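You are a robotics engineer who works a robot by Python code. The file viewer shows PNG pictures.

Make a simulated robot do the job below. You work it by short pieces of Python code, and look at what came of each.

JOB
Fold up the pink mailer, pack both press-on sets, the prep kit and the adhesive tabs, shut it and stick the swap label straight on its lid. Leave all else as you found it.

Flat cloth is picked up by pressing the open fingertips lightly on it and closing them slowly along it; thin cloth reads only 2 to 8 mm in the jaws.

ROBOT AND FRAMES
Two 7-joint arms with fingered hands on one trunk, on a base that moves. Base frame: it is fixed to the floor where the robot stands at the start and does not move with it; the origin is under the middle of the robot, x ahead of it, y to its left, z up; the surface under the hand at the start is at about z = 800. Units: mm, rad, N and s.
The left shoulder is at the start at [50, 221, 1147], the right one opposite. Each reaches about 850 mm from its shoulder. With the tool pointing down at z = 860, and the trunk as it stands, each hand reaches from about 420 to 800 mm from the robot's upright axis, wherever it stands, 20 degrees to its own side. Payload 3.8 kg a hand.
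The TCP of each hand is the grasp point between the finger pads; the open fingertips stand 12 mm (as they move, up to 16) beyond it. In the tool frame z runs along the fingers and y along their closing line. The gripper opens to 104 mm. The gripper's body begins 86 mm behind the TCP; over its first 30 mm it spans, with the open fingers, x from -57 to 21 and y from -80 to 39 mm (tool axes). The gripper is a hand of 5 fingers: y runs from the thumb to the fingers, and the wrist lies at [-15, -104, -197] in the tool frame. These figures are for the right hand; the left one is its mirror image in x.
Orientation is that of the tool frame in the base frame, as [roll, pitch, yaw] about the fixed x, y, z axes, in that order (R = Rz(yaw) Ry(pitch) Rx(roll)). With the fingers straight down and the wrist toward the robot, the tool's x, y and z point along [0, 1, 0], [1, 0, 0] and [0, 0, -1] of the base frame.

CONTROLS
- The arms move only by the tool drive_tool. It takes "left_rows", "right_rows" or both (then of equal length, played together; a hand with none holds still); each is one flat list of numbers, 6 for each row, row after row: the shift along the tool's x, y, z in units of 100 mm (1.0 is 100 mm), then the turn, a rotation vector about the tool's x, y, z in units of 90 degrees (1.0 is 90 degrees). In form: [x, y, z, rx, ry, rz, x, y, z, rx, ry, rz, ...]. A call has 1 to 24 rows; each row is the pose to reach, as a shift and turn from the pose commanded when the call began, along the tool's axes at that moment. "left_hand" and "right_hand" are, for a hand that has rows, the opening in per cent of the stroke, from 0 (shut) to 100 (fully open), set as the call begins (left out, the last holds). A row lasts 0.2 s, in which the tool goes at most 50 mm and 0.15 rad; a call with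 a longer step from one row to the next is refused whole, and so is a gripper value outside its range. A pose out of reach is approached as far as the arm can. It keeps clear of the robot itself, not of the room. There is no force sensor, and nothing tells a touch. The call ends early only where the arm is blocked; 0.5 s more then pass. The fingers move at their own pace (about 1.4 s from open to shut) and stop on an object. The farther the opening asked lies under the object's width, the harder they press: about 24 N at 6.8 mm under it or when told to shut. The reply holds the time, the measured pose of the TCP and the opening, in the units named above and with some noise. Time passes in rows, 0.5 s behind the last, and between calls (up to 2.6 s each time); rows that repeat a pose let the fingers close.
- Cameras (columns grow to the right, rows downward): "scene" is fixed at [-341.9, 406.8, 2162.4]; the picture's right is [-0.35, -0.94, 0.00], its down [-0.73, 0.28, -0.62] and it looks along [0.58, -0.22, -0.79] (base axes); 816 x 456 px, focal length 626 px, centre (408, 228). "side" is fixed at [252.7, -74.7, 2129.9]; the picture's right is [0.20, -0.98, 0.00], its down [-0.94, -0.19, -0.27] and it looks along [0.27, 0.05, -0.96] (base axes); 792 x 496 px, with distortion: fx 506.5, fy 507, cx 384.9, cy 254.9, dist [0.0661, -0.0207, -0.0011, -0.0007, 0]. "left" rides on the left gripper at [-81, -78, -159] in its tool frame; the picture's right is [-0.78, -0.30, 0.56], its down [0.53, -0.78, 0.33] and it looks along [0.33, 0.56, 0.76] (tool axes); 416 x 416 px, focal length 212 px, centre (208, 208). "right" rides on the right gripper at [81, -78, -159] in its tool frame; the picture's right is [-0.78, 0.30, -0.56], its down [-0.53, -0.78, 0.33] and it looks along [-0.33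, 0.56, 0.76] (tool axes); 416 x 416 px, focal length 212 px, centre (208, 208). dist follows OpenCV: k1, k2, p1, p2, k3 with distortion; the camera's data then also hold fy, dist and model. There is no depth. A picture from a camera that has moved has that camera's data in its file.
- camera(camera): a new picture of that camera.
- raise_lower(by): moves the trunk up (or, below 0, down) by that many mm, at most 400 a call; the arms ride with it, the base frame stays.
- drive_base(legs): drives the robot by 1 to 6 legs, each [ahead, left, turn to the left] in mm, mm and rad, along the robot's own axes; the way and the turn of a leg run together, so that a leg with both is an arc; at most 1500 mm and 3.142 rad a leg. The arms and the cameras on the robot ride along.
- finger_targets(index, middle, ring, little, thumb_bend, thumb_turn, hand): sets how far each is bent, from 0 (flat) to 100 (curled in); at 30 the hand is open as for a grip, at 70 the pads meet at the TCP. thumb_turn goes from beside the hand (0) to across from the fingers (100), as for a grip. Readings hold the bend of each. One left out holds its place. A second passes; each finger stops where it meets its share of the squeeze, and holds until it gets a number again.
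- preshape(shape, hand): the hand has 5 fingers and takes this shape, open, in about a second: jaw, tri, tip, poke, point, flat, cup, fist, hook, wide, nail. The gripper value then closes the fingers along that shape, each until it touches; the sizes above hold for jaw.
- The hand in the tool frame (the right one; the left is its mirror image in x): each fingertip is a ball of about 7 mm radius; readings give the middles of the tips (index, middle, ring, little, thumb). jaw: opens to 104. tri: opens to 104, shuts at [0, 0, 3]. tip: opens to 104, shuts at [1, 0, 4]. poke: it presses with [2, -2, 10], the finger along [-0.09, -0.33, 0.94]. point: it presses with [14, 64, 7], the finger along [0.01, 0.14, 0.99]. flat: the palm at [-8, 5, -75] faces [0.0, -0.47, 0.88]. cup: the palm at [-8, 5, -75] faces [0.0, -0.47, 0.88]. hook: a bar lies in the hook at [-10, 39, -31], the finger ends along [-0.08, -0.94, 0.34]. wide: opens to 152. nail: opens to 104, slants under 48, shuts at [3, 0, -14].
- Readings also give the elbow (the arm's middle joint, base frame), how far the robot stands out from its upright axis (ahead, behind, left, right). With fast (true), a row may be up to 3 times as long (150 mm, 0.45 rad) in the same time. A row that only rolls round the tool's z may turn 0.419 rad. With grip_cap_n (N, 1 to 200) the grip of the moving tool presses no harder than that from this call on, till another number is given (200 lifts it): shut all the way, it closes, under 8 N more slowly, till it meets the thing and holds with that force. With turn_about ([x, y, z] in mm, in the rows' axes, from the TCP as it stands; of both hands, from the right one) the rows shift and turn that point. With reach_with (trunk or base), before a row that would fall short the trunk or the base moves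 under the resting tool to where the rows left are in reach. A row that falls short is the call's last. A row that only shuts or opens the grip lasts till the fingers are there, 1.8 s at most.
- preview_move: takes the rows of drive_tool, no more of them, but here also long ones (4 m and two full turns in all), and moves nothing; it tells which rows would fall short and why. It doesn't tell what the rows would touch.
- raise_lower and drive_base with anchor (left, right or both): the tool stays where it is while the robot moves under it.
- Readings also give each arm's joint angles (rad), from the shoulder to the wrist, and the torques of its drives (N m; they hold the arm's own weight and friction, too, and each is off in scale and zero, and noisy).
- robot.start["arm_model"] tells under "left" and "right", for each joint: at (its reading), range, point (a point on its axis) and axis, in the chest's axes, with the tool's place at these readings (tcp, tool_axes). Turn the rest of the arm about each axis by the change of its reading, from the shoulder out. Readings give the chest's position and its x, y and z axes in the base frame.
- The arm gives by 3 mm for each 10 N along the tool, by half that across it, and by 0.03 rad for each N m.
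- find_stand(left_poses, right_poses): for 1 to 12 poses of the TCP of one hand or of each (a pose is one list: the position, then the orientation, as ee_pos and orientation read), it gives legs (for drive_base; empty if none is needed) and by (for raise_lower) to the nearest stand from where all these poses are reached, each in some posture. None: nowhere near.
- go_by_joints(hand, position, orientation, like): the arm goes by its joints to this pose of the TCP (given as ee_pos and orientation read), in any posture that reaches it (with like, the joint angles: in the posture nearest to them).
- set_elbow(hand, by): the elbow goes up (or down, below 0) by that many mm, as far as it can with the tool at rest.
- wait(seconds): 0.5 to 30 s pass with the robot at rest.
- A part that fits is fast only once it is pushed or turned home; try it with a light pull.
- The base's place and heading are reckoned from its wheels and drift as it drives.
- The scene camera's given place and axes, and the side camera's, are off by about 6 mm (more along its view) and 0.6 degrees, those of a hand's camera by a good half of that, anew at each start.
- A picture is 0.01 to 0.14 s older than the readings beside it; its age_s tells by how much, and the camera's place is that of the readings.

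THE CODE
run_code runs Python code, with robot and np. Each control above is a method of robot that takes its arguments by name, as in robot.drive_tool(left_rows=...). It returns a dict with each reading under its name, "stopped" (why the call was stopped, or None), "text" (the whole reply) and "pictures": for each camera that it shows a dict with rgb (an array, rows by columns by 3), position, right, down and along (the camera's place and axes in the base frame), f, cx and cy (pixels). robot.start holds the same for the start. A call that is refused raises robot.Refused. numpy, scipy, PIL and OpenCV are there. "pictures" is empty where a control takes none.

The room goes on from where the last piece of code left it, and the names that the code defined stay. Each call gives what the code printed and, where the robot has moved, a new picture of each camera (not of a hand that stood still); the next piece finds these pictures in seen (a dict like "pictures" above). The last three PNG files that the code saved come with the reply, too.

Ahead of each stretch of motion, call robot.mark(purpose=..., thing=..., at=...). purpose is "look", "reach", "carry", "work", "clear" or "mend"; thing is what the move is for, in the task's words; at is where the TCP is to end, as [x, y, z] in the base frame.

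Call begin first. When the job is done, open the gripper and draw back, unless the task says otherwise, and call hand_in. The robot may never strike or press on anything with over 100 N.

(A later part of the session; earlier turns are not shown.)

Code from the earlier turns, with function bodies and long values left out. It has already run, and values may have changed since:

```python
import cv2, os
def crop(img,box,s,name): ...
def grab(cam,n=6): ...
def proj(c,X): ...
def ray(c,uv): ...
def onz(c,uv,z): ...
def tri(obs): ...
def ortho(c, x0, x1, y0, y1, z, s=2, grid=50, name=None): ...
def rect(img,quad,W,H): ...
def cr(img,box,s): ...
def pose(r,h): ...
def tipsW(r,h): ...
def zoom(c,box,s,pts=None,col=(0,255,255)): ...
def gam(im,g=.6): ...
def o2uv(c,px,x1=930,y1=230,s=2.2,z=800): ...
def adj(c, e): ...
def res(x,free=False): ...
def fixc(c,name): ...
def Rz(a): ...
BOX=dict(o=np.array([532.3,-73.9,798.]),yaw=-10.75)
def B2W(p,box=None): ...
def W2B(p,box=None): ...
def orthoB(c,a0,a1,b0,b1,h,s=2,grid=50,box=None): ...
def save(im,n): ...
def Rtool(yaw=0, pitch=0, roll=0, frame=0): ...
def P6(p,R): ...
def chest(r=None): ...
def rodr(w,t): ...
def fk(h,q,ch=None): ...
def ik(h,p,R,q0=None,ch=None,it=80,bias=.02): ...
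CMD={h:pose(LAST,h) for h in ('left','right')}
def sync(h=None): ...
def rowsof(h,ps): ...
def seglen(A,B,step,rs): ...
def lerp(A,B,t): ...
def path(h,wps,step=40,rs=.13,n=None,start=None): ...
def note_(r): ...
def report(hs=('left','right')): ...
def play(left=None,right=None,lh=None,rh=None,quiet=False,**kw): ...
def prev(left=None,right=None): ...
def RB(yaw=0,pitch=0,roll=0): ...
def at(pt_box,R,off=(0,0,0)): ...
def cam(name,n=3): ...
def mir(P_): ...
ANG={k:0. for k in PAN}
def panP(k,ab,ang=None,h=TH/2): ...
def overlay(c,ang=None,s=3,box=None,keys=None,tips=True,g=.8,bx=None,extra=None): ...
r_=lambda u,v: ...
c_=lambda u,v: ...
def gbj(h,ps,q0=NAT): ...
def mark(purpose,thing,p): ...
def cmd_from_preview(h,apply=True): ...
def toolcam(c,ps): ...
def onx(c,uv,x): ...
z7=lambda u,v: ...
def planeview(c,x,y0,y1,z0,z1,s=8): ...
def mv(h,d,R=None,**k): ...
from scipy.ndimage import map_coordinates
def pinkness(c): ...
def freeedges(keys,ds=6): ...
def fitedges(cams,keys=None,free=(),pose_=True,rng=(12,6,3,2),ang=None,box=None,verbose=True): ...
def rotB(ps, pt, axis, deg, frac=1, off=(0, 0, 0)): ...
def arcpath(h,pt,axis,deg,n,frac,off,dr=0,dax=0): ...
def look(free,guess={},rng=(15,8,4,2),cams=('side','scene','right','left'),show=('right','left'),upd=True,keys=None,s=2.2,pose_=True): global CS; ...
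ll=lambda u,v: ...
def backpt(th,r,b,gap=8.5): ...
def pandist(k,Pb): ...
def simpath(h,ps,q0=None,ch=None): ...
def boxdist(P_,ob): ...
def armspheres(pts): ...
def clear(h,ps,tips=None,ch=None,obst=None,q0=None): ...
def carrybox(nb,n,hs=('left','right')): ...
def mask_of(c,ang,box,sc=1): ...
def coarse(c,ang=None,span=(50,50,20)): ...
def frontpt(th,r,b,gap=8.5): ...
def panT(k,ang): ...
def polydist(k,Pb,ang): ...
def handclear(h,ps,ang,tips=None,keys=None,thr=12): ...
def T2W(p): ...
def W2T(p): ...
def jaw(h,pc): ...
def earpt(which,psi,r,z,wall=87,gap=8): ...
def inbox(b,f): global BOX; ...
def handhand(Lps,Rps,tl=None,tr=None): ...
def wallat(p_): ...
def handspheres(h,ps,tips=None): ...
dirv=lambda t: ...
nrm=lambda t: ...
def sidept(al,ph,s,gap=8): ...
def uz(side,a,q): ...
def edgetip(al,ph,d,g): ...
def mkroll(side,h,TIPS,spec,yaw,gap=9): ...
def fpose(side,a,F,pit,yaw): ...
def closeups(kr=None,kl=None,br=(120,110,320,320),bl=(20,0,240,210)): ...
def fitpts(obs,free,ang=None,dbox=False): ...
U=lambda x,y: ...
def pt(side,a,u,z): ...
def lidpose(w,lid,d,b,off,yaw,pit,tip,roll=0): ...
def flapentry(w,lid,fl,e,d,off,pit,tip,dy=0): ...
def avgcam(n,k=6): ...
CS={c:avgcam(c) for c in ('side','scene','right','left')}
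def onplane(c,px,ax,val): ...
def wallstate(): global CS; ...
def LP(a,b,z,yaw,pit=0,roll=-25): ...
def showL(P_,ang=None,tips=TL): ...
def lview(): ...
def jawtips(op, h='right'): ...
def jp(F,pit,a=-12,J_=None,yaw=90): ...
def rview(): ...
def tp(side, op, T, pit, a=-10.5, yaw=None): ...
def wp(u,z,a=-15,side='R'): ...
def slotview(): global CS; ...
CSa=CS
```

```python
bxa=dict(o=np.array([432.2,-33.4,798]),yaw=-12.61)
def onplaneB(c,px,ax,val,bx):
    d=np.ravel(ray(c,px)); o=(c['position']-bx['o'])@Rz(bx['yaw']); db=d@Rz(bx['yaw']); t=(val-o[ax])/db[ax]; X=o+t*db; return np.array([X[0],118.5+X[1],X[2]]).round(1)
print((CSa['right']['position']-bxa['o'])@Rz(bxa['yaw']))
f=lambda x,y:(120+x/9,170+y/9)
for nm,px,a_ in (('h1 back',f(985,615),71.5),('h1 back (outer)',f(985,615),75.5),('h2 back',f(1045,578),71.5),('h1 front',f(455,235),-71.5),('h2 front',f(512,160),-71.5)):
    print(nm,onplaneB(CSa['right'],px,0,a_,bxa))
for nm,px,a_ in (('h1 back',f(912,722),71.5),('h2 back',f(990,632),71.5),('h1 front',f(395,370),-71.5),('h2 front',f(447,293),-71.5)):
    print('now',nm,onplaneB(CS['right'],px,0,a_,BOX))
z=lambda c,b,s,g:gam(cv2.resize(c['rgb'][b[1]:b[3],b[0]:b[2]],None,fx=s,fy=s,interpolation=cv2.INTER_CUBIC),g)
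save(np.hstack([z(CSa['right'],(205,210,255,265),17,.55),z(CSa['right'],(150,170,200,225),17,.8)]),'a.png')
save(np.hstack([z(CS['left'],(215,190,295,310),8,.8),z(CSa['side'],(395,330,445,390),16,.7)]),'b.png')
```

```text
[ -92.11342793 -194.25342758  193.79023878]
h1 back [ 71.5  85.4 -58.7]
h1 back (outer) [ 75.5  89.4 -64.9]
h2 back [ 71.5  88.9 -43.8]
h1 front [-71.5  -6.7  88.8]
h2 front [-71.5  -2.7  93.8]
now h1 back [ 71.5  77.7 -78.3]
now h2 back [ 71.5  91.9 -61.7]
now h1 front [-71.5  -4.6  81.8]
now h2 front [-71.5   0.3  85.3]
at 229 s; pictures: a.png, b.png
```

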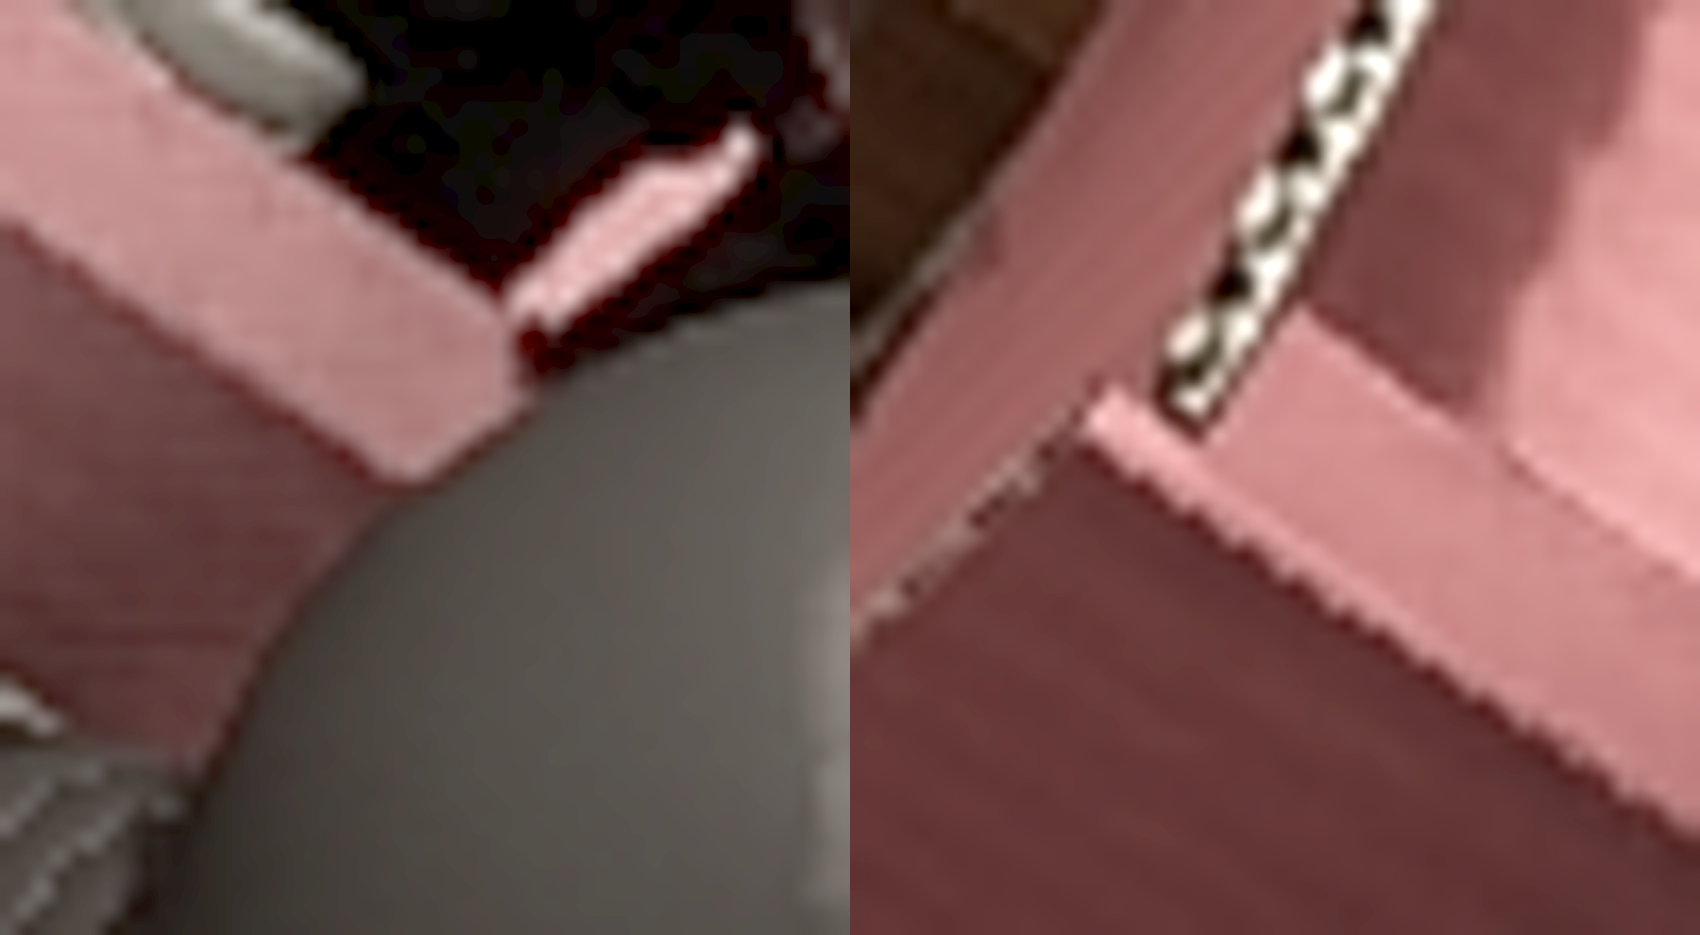

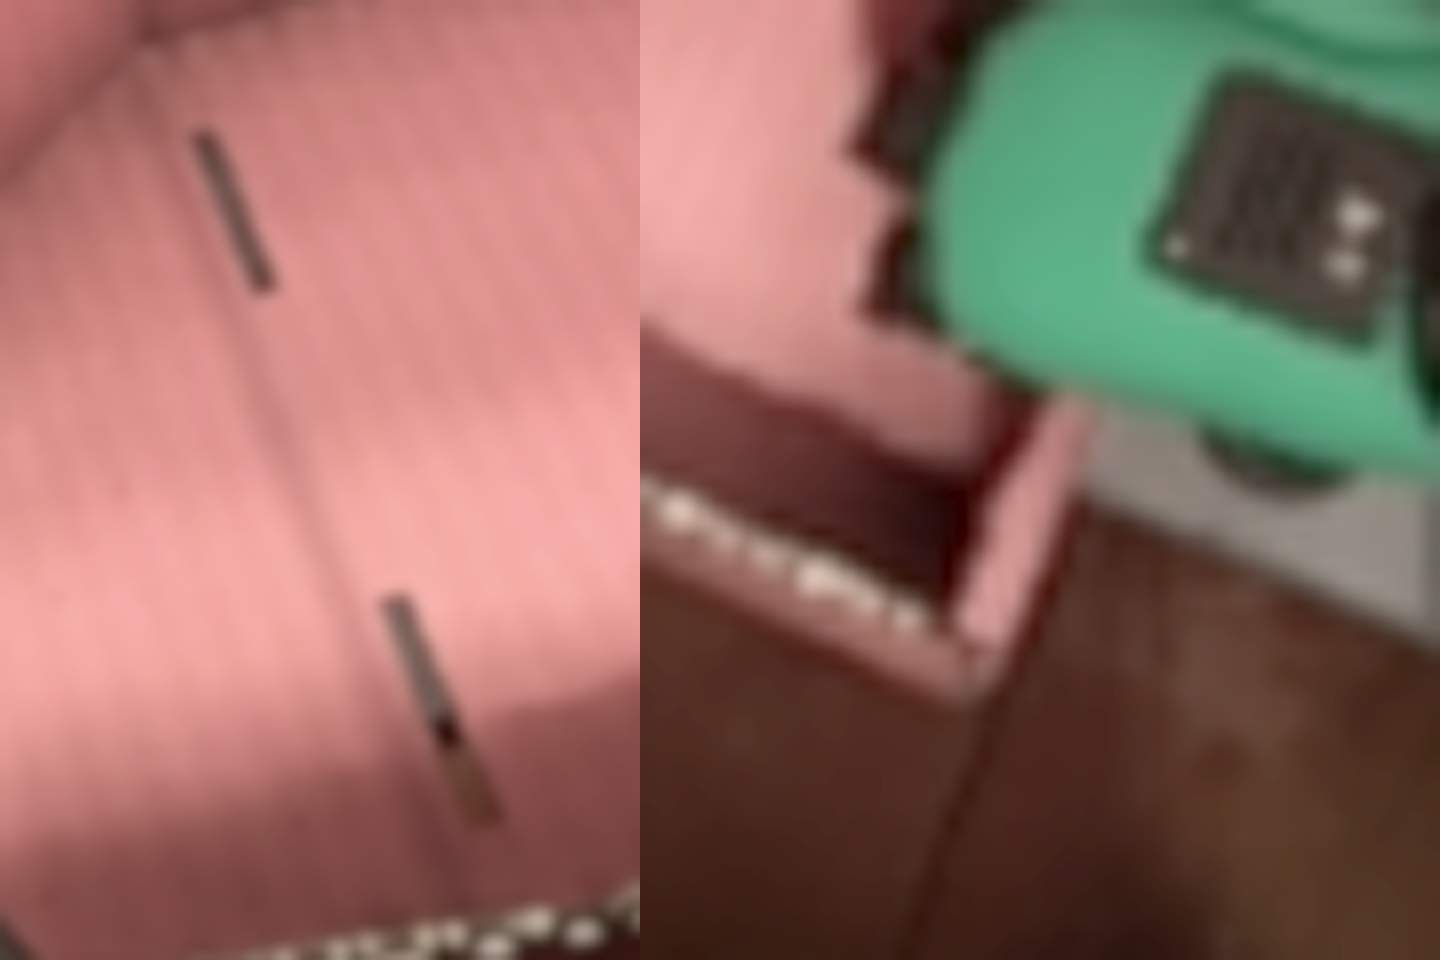

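```python
c=CSa['right']; im=c['rgb'].astype(float)
def samp(c,Pb,bx):
    u=proj(c,B2W(np.array([Pb],float),bx))[0]; return u.round(1),[round(float(map_coordinates(c['rgb'][...,k].astype(float),[[u[1]-.5],[u[0]-.5]],order=1)[0])) for k in range(3)]
for a_ in (-66,-58,-50,-40,-30):
    print(a_,[samp(c,(a_,-118.5+u,75.3),bxa)[1][0] for u in np.arange(-3,14,1.)])
print('base',[samp(c,(a_,b_,1.7),bxa)[1][0] for a_,b_ in ((-30,-40),(-20,-30),(-30,0),(0,0),(-30,50))])
c=CS['right']
for a_ in (-66,-58,-50,-40,-30):
    print('now',a_,[samp(c,(a_,-118.5+u,75.3),BOX)[1][0] for u in np.arange(-9,10,1.)])
c=CSa['side']
for a_ in (-66,-58,-50,-40):
    print('side',a_,[samp(c,(a_,-118.5+u,75.3),bxa)[1][0] for u in np.arange(-8,18,2.)])
print('side base',[samp(c,(a_,b_,1.7),bxa)[1][0] for a_,b_ in ((-30,-60),(-20,-40),(-30,0),(0,0),(-30,50))])
print((c['position']-bxa['o'])@Rz(bxa['yaw']))
# flat left side: widths of the panels between the creases, from the near hand camera
c=CS['left']
for a_ in (-40,-20,0,20,40):
    bs=np.arange(104,130,.5); v=[samp(c,(a_,b_,1.7),BOX)[1][1] for b_ in bs]; print(a_,v)
```

```text
-66 [77, 77, 109, 183, 207, 198, 200, 201, 204, 202, 203, 206, 209, 171, 107, 103, 100]
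-58 [79, 78, 84, 172, 202, 196, 195, 195, 199, 201, 200, 191, 194, 185, 192, 194, 206]
-50 [75, 71, 80, 137, 188, 186, 187, 189, 193, 195, 197, 190, 196, 213, 240, 235, 230]
-40 [72, 70, 76, 131, 162, 164, 164, 166, 173, 173, 168, 168, 171, 156, 162, 206, 216]
-30 [59, 57, 66, 118, 143, 147, 151, 156, 158, 163, 157, 160, 155, 119, 58, 68, 75]
base [229, 236, 235, 237, 228]
now -66 [75, 76, 75, 70, 68, 101, 195, 186, 185, 187, 191, 190, 193, 191, 201, 155, 61, 66, 66]
now -58 [72, 75, 77, 70, 67, 104, 176, 173, 178, 180, 185, 186, 183, 177, 184, 195, 165, 176, 175]
now -50 [64, 69, 72, 70, 69, 79, 158, 170, 170, 172, 177, 179, 178, 179, 196, 186, 174, 175, 186]
now -40 [54, 59, 61, 59, 57, 75, 148, 154, 156, 157, 161, 162, 160, 157, 163, 165, 116, 89, 104]
now -30 [38, 38, 44, 46, 45, 58, 127, 134, 133, 130, 135, 137, 138, 139, 143, 132, 160, 122, 137]
side -66 [49, 47, 57, 98, 160, 178, 179, 155, 84, 52, 46, 49, 43]
side -58 [54, 51, 51, 97, 156, 188, 190, 156, 93, 45, 24, 22, 22]
side -50 [50, 51, 55, 92, 143, 179, 187, 167, 121, 65, 35, 26, 26]
side -40 [95, 96, 100, 111, 136, 154, 160, 134, 82, 54, 55, 69, 94]
side base [214, 236, 228, 227, 228]
[-166.550465    -78.25573597 1335.39143133]
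-40 [102, 102, 102, 103, 104, 100, 97, 85, 72, 57, 41, 33, 27, 26, 33, 42, 53, 64, 72, 79, 80, 80, 79, 78, 77, 77, 78, 79, 81, 83, 85, 87, 89, 90, 92, 93, 94, 94, 93, 92, 92, 90, 89, 88, 87, 87, 86, 86, 87, 88, 88, 88]
-20 [161, 161, 161, 161, 161, 160, 160, 160, 159, 159, 159, 159, 159, 160, 159, 158, 157, 155, 152, 149, 145, 142, 139, 136, 134, 133, 133, 135, 136, 138, 141, 145, 149, 151, 154, 155, 156, 156, 155, 154, 153, 153, 152, 152, 152, 152, 153, 154, 155, 155, 156, 155]
0 [138, 139, 139, 139, 138, 137, 136, 135, 135, 134, 135, 136, 137, 138, 138, 137, 136, 134, 132, 129, 127, 125, 123, 121, 120, 120, 120, 122, 124, 126, 128, 130, 133, 136, 137, 139, 139, 139, 139, 138, 138, 137, 136, 136, 137, 137, 138, 140, 141, 141, 141, 141]
20 [130, 130, 130, 129, 129, 128, 127, 126, 126, 126, 126, 126, 127, 127, 127, 126, 125, 123, 122, 119, 117, 115, 114, 112, 112, 112, 113, 115, 117, 119, 121, 123, 124, 126, 127, 128, 129, 129, 128, 128, 127, 126, 126, 126, 126, 127, 128, 128, 129, 129, 129, 129]
40 [116, 117, 117, 117, 114, 110, 104, 94, 84, 76, 70, 65, 66, 69, 73, 80, 88, 94, 98, 102, 101, 100, 98, 96, 95, 95, 97, 98, 100, 102, 103, 105, 106, 108, 109, 110, 110, 111, 110, 109, 108, 108, 107, 107, 108, 108, 109, 109, 110, 109, 109, 108]
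at 229 s; pictures: none, as the robot has not moved
```

```python
print(W2B(CMD['right'][0]))
mark('work','right inner wall: press its tabs into the slots',wp(4.5,18))
play(right=path('right',[wp(10,18,a=-12)],n=2),rh=17,quiet=True)
play(right=path('right',[wp(6.5,18,a=-12)],n=1)*3,rh=0)
slotview(); CSb=CS; bxb=dict(BOX)
def footprof(c,bx):
    out=[]
    for u in np.arange(-4,20,1.):
        P_=np.array([(a_,-118.5+u,1.7) for a_ in np.arange(36,51,2.)]); q=proj(c,B2W(P_,bx))
        out.append(map_coordinates(c['rgb'].astype(float).sum(2),[q[:,1]-.5,q[:,0]-.5],order=1).mean())
    ref=[]
    for b_ in np.arange(105,116,1.):
        P_=np.array([(a_,b_,1.7) for a_ in np.arange(30,49,2.)]); q=proj(c,B2W(P_,bx))
        ref.append(map_coordinates(c['rgb'].astype(float).sum(2),[q[:,1]-.5,q[:,0]-.5],order=1).mean())
    ref=np.array(ref); w=np.clip(ref.max()*.8-ref,0,None); sl=(w*np.arange(105,116,1.)).sum()/w.sum()
    print('left slot b',sl.round(1),'foot profile u=-4..19',np.round(out).astype(int).tolist())
footprof(CSa['left'],bxa); footprof(CSb['left'],bxb)
```

```text
[ -14.96724613 -106.31432482   29.        ]
["right joints allow a turn about the tool's z of: [2.443, -2.967]"]
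["right joints allow a turn about the tool's z of: [2.443, -2.967]"]
right box [ -11.1 -111.8   18.8] err(box ax) [0.9 0.2 0.8] rot [0.2 0.  0.2] open 11.3 q [ 0.36  0.85 -0.41  2.08  1.31 -1.3  -0.71] tq [8.45, 4.95, 7.01, 3.84, 0.46, 0.55, -0.1]
   tips box [[-17.2, -101.1, 16.0], [-0.7, -100.0, 16.1], [16.0, -100.4, 19.0], [32.2, -100.0, 30.5], [-11.8, -118.5, 17.8]] bend [68.0, 67.0, 67.0, 68.0, 67.0, 100.0]
fit [435.5 -34.9 798. ] -12.17 {'outR': np.float64(147.2), 'front': np.float64(89.1), 'back': np.float64(93.7), 'lid': np.float64(5.1)} n [113, 170, 109] med 0.28
left slot b 111.9 foot profile u=-4..19 [4, 8, 7, 10, 13, 12, 13, 11, 11, 10, 9, 14, 23, 32, 39, 43, 46, 48, 50, 53, 56, 59, 60, 61]
left slot b 109.7 foot profile u=-4..19 [15, 14, 16, 17, 15, 14, 15, 16, 20, 25, 30, 32, 34, 36, 39, 43, 47, 52, 56, 60, 63, 66, 68, 69]
at 232 s; pictures: scene, right, side, a.png
```

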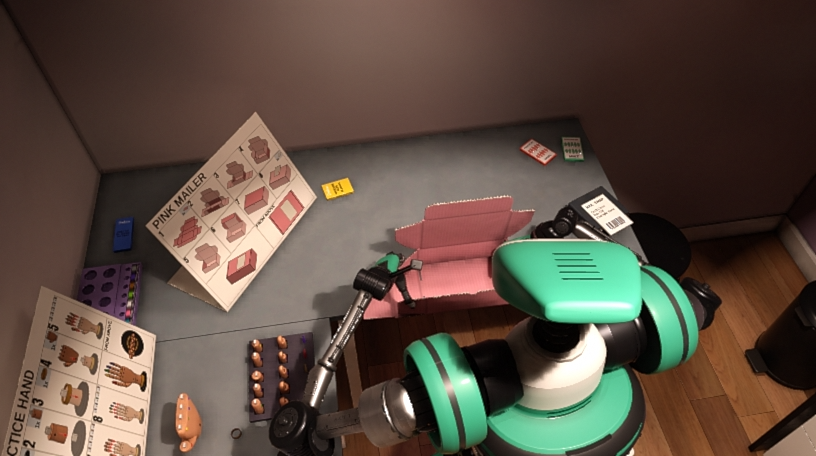

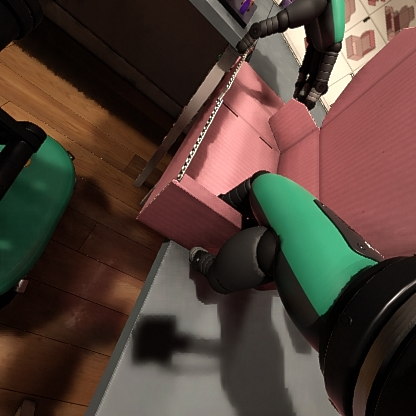

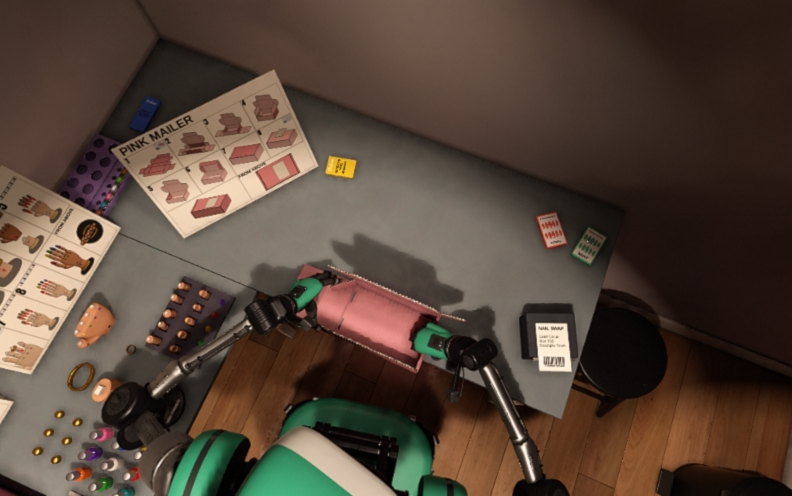

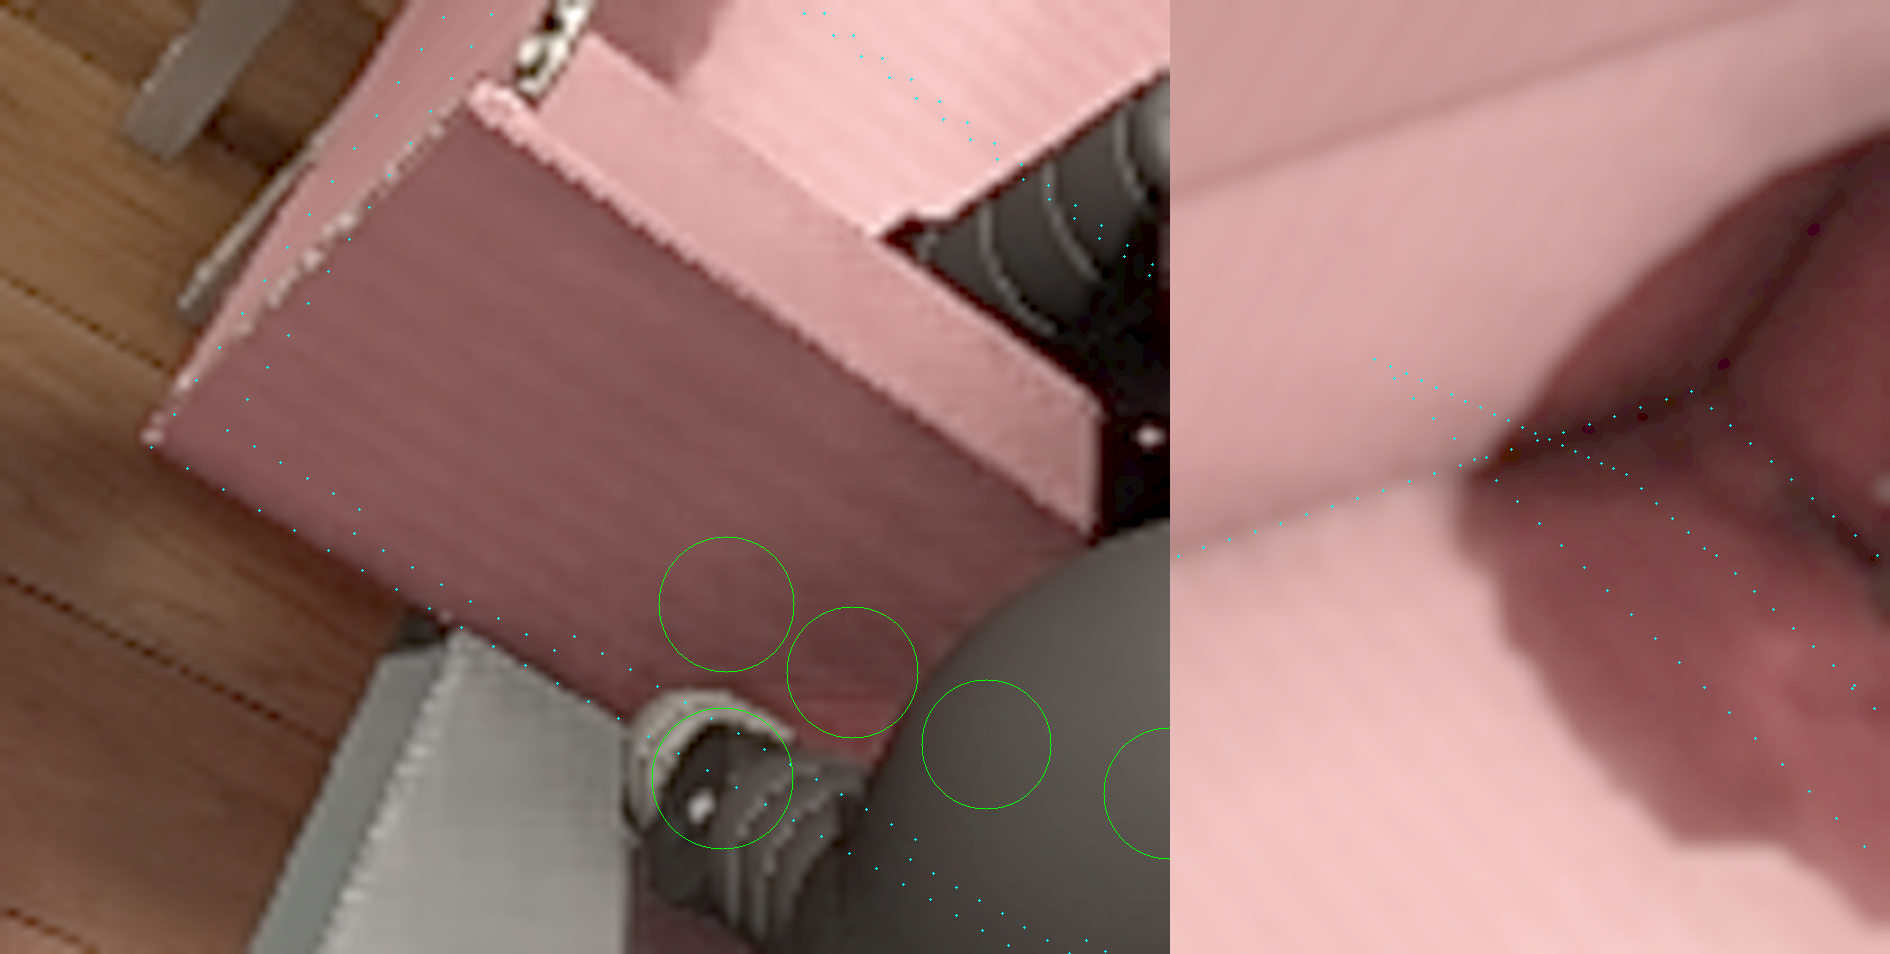

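```python
ANG.update(outR=90,spR=90,inR=90)
def spinew(c,bx,side='R',As=(-67,-66,-65,-64,-63)):
    us=np.arange(-8,18,.1); sg=-1 if side=='R' else 1; R_=[]
    for a_ in As:
        q=proj(c,B2W(np.array([(a_,sg*(118.5-u),75.3) for u in us]),bx)); v=map_coordinates(c['rgb'][...,0].astype(float),[q[:,1]-.5,q[:,0]-.5],order=3)
        g=np.gradient(v); i=g.argmax(); j=i+30+g[i+30:].argmin(); R_.append((us[i],us[j]))
    R_=np.array(R_); print('edges',R_.round(1).tolist(),'width',np.median(R_[:,1]-R_[:,0]).round(2))
spinew(CSa['right'],bxa); spinew(CSb['right'],bxb)
play(right=mv('right',(0,0,-11),n=4))
def slotview():
    global CS
    CS={c:avgcam(c,5) for c in ('side','scene','right','left')}
    nb,na=fitedges([CS[k] for k in ('side','scene','right')],free=['front','back','lid'],rng=(6,4,2)); BOX.update(nb); ANG.update(na)
    save(np.hstack([overlay(CS['right'],s=9,box=(120,160,250,266),g=.55,keys=['outR','spR','inR'],tips=True)[:954],overlay(CS['left'],s=9,box=(336,100,416,206),g=.4,keys=['base'],tips=False)[:954]]),'a.png')
    spinew(CS['right'],BOX); footprof(CS['left'],BOX)
slotview()
```

```text
edges [[-0.5, 10.3], [-0.8, 10.2], [-0.3, 10.3], [-0.8, 10.1], [-0.5, 10.0]] width 10.8
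edges [[-0.0, 11.3], [-0.2, 11.2], [0.1, 11.2], [-0.2, 11.0], [-0.4, 15.8]] width 11.3
["right joints allow a turn about the tool's z of: [2.443, -2.967]"]
right box [ -12.2 -116.5   15.8] err(box ax) [2.2 2.7 8.8] rot [ 0.5 -0.5  0. ] open 11.2 q [ 0.35  0.85 -0.41  2.07  1.31 -1.29 -0.72] tq [0.68, 5.33, -0.09, 0.86, -0.63, -0.55, -0.19]
   tips box [[-19.5, -106.4, 12.6], [-1.6, -105.6, 13.3], [14.9, -105.8, 16.9], [29.4, -106.2, 28.9], [-13.0, -123.8, 14.6]] bend [70.0, 69.0, 68.0, 70.0, 66.0, 100.0]
fit [435.3 -35.7 798. ] -12.14 {'front': np.float64(89.7), 'back': np.float64(93.5), 'lid': np.float64(5.2)} n [135, 184, 100] med 0.32
edges [[-0.1, 11.4], [-0.0, 11.4], [0.1, 11.3], [-0.2, 11.1], [-0.2, 10.7]] width 11.3
left slot b 111.5 foot profile u=-4..19 [7, 13, 22, 17, 24, 19, 25, 30, 23, 28, 24, 23, 27, 34, 39, 42, 44, 46, 48, 51, 55, 59, 62, 64]
at 233 s; pictures: scene, side, a.png
```

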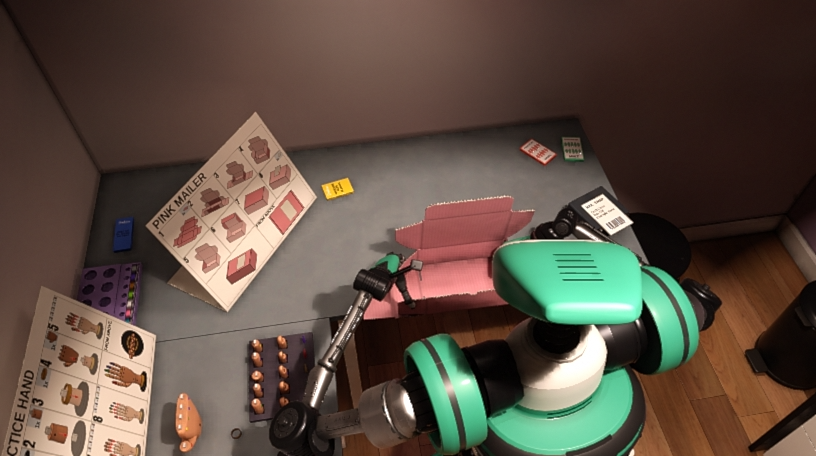

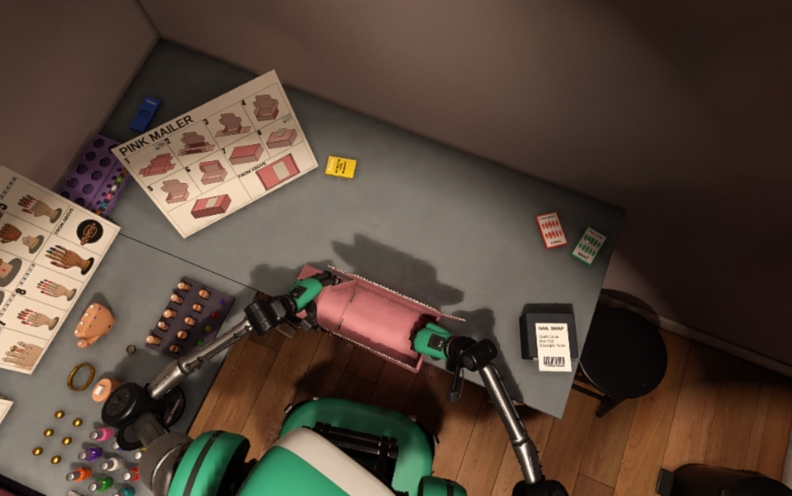

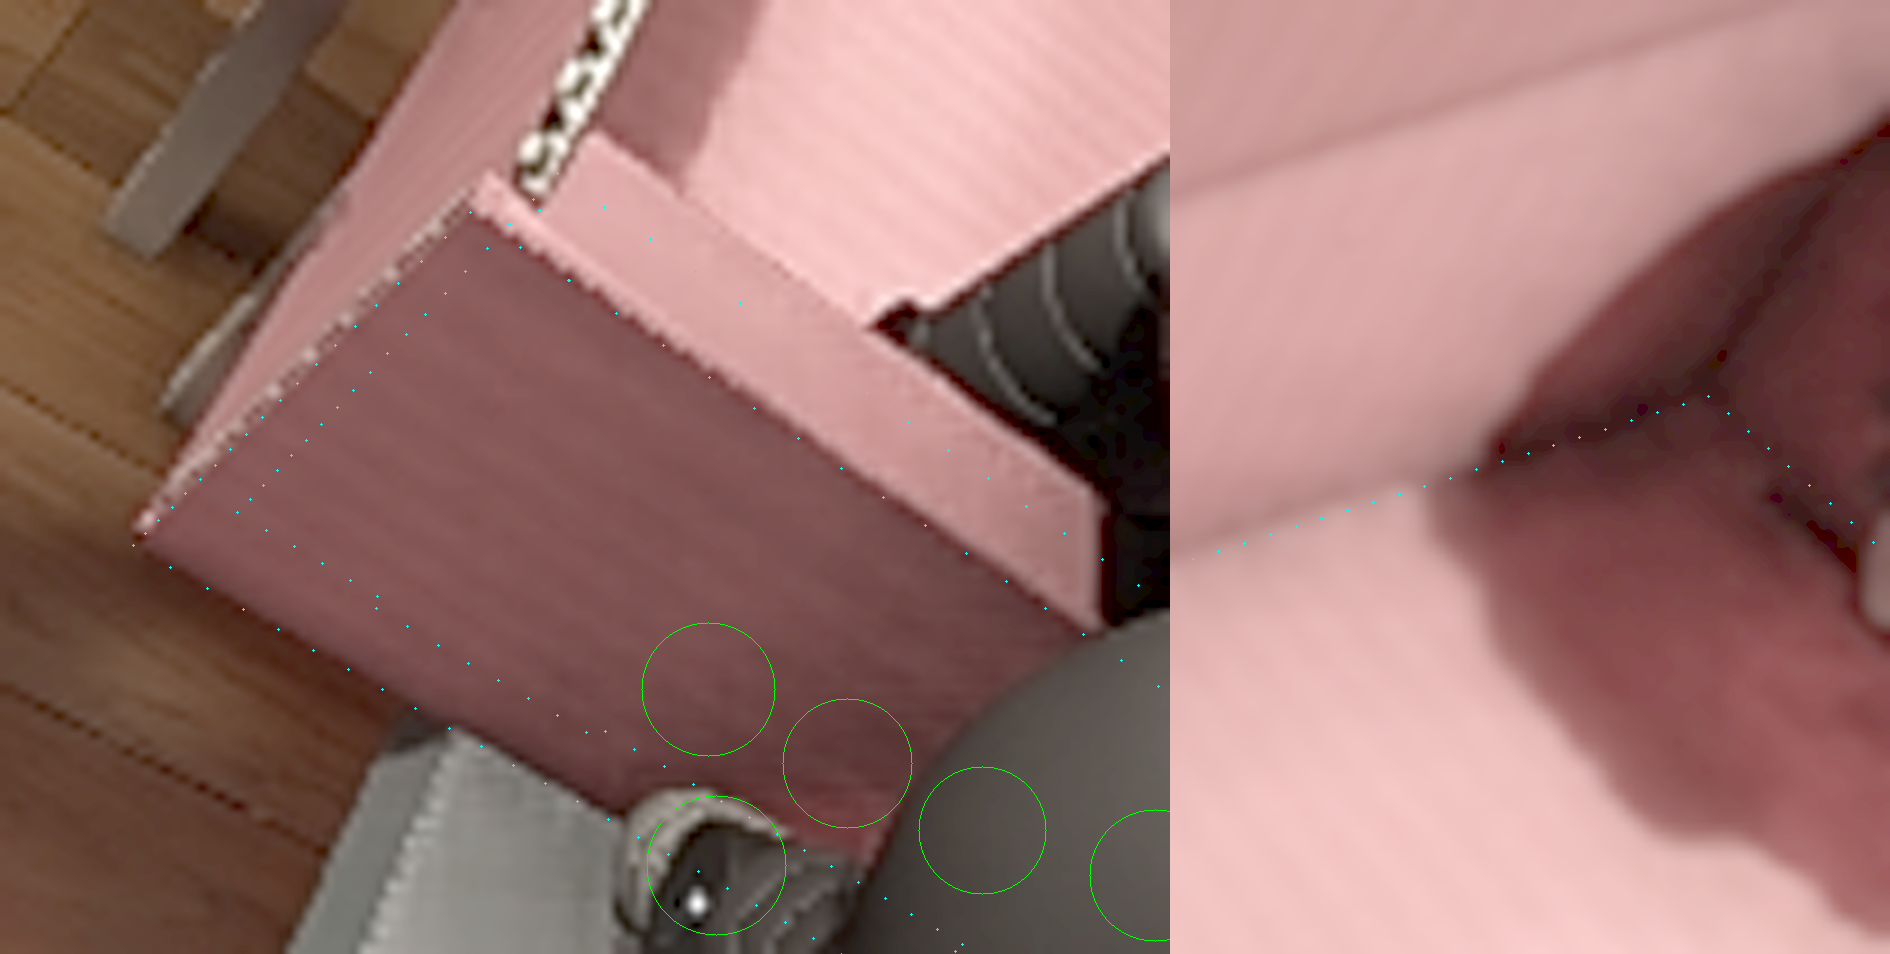

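```python
play(right=mv('right',(0,0,3),n=1)*3,rh=7)
CS={c:avgcam(c,5) for c in ('right','left')}; spinew(CS['right'],BOX); footprof(CS['left'],BOX)
play(right=mv('right',(0,1,3),n=1)*3,rh=10)
CS={c:avgcam(c,5) for c in ('right','left')}; spinew(CS['right'],BOX); footprof(CS['left'],BOX)
play(right=mv('right',(0,1,1),n=1)*3,rh=14)
slotview()
```

```text
["right joints allow a turn about the tool's z of: [2.443, -2.967]"]
right box [ -14.2 -114.2   14.6] err(box ax) [0.3 4.3 4.6] rot [ 0.3 -0.3  0.1] open 12.1 q [ 0.35  0.85 -0.41  2.08  1.31 -1.29 -0.72] tq [3.2, 6.27, 3.34, 1.63, -0.56, -0.64, -0.17]
   tips box [[-21.7, -105.5, 11.6], [-3.2, -103.7, 11.4], [12.6, -102.8, 14.9], [27.4, -103.7, 27.5], [-15.5, -124.2, 12.5]] bend [70.0, 68.0, 68.0, 70.0, 66.0, 100.0]
edges [[-1.0, 10.2], [-1.3, 10.2], [-1.1, 10.2], [-1.1, 10.3], [-1.2, 10.4]] width 11.4
left slot b 111.7 foot profile u=-4..19 [9, 16, 14, 20, 27, 21, 27, 21, 26, 20, 18, 22, 31, 38, 42, 43, 44, 45, 48, 53, 57, 60, 62, 63]
["right joints allow a turn about the tool's z of: [2.443, -2.967]"]
right box [ -13.8 -116.9   14. ] err(box ax) [0.6 0.6 1. ] rot [ 0.2 -0.1  0.1] open 16.4 q [ 0.35  0.85 -0.41  2.08  1.31 -1.3  -0.71] tq [6.52, 4.74, 5.08, 2.68, 0.07, 0.31, -0.21]
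   tips box [[-19.5, -105.1, 12.0], [-3.3, -104.1, 10.8], [12.9, -103.7, 14.0], [28.0, -103.2, 26.7], [-15.0, -125.9, 13.3]] bend [68.0, 66.0, 66.0, 67.0, 65.0, 100.0]
edges [[-0.5, 10.5], [-0.8, 10.6], [-0.3, 10.7], [-0.7, 10.4], [-0.2, 10.1]] width 11.0
left slot b 111.7 foot profile u=-4..19 [11, 15, 22, 20, 28, 22, 29, 37, 30, 21, 16, 15, 20, 29, 37, 40, 41, 41, 42, 45, 50, 55, 60, 64]
["right joints allow a turn about the tool's z of: [2.443, -2.967]"]
right box [ -13.4 -117.3   16.5] err(box ax) [ 1.  -0.8  2.5] rot [0.1 0.1 0.1] open 21.5 q [ 0.36  0.84 -0.42  2.08  1.3  -1.3  -0.71] tq [6.58, 4.88, 5.86, 3.68, 0.25, 0.41, -0.17]
   tips box [[-20.0, -104.2, 14.6], [-1.7, -102.0, 14.5], [14.0, -102.9, 16.0], [28.9, -101.4, 28.2], [-14.7, -129.5, 15.5]] bend [68.0, 65.0, 64.0, 65.0, 63.0, 100.0]
fit [433.9 -35.3 798. ] -12.37 {'front': np.float64(91.8), 'back': np.float64(91.6), 'lid': np.float64(7.3)} n [140, 176, 103] med 0.37
edges [[-0.9, 10.7], [-0.6, 10.7], [-0.9, 10.6], [-0.5, 10.6], [-0.8, 10.6]] width 11.4
left slot b 111.8 foot profile u=-4..19 [7, 10, 10, 13, 19, 23, 34, 46, 48, 61, 57, 51, 45, 39, 38, 37, 37, 39, 44, 49, 52, 55, 57, 60]
at 236 s; pictures: scene, right, side, a.png
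```

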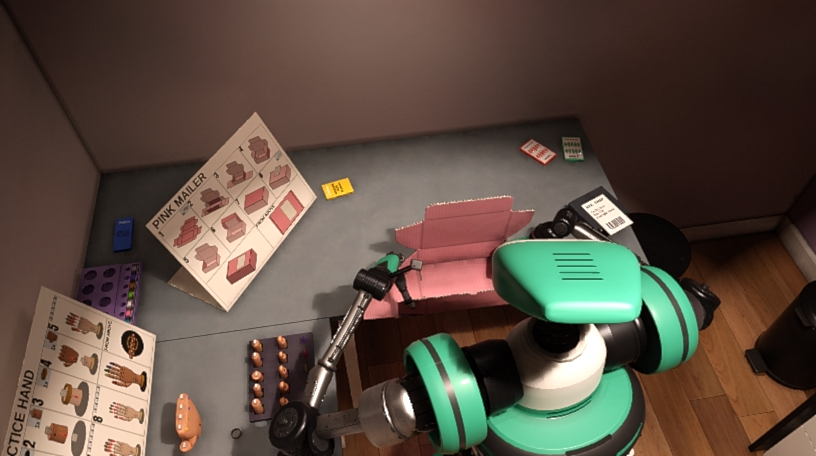

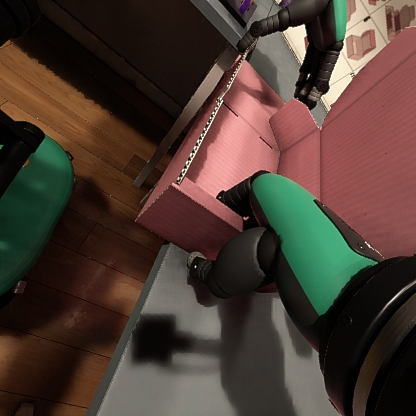

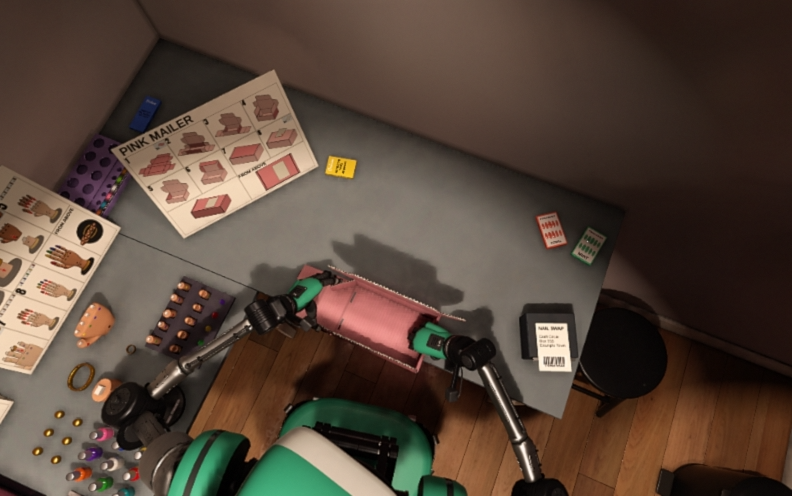

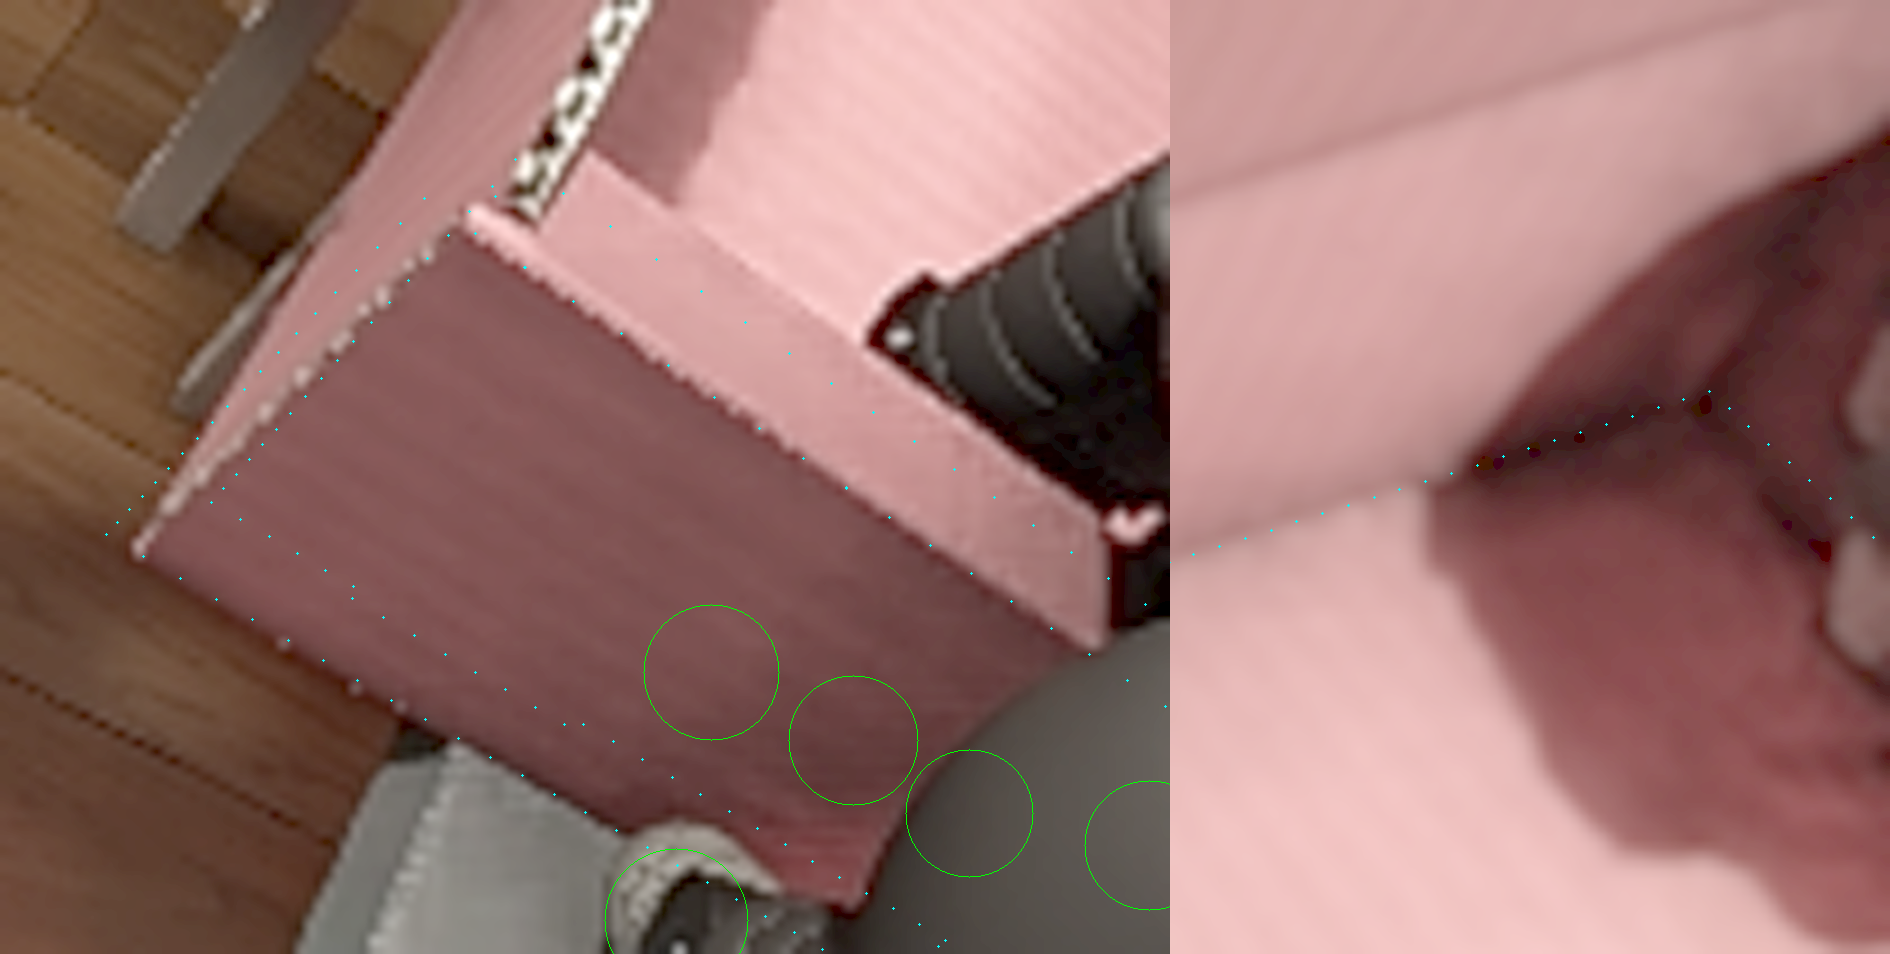

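```python
mark('clear','right side wall of the mailer',mv('right',(0,3,6))[-1])
play(right=mv('right',(0,3,6),n=1)*3,rh=25)
slotview()
```

```text
["right joints allow a turn about the tool's z of: [2.443, -2.967]"]
right box [ -12.6 -113.1   19.3] err(box ax) [ 0.   0.4 -0.7] rot [ 0.1 -0.1  0.2] open 37.2 q [ 0.37  0.84 -0.42  2.08  1.3  -1.31 -0.7 ] tq [8.61, 4.72, 6.87, 4.39, 0.58, 0.71, -0.02]
   tips box [[-19.1, -86.2, 15.0], [-1.8, -86.8, 16.4], [15.1, -85.8, 19.3], [30.5, -85.6, 30.8], [-12.6, -131.9, 16.8]] bend [55.0, 55.0, 54.0, 56.0, 59.0, 100.0]
fit [432.1 -41.5 798. ] -12.39 {'front': np.float64(91.0), 'back': np.float64(92.1), 'lid': np.float64(6.6)} n [123, 179, 106] med 0.26
edges [[-3.8, 6.5], [-3.8, 6.4], [-4.0, 6.2], [-3.8, 6.1], [-4.1, 6.4]] width 10.2
left slot b 110.5 foot profile u=-4..19 [0, 0, 0, 0, 0, 6, 11, 10, 13, 15, 14, 15, 14, 16, 20, 23, 33, 48, 64, 79, 90, 94, 96, 95]
at 238 s; pictures: scene, right, side, a.png
```

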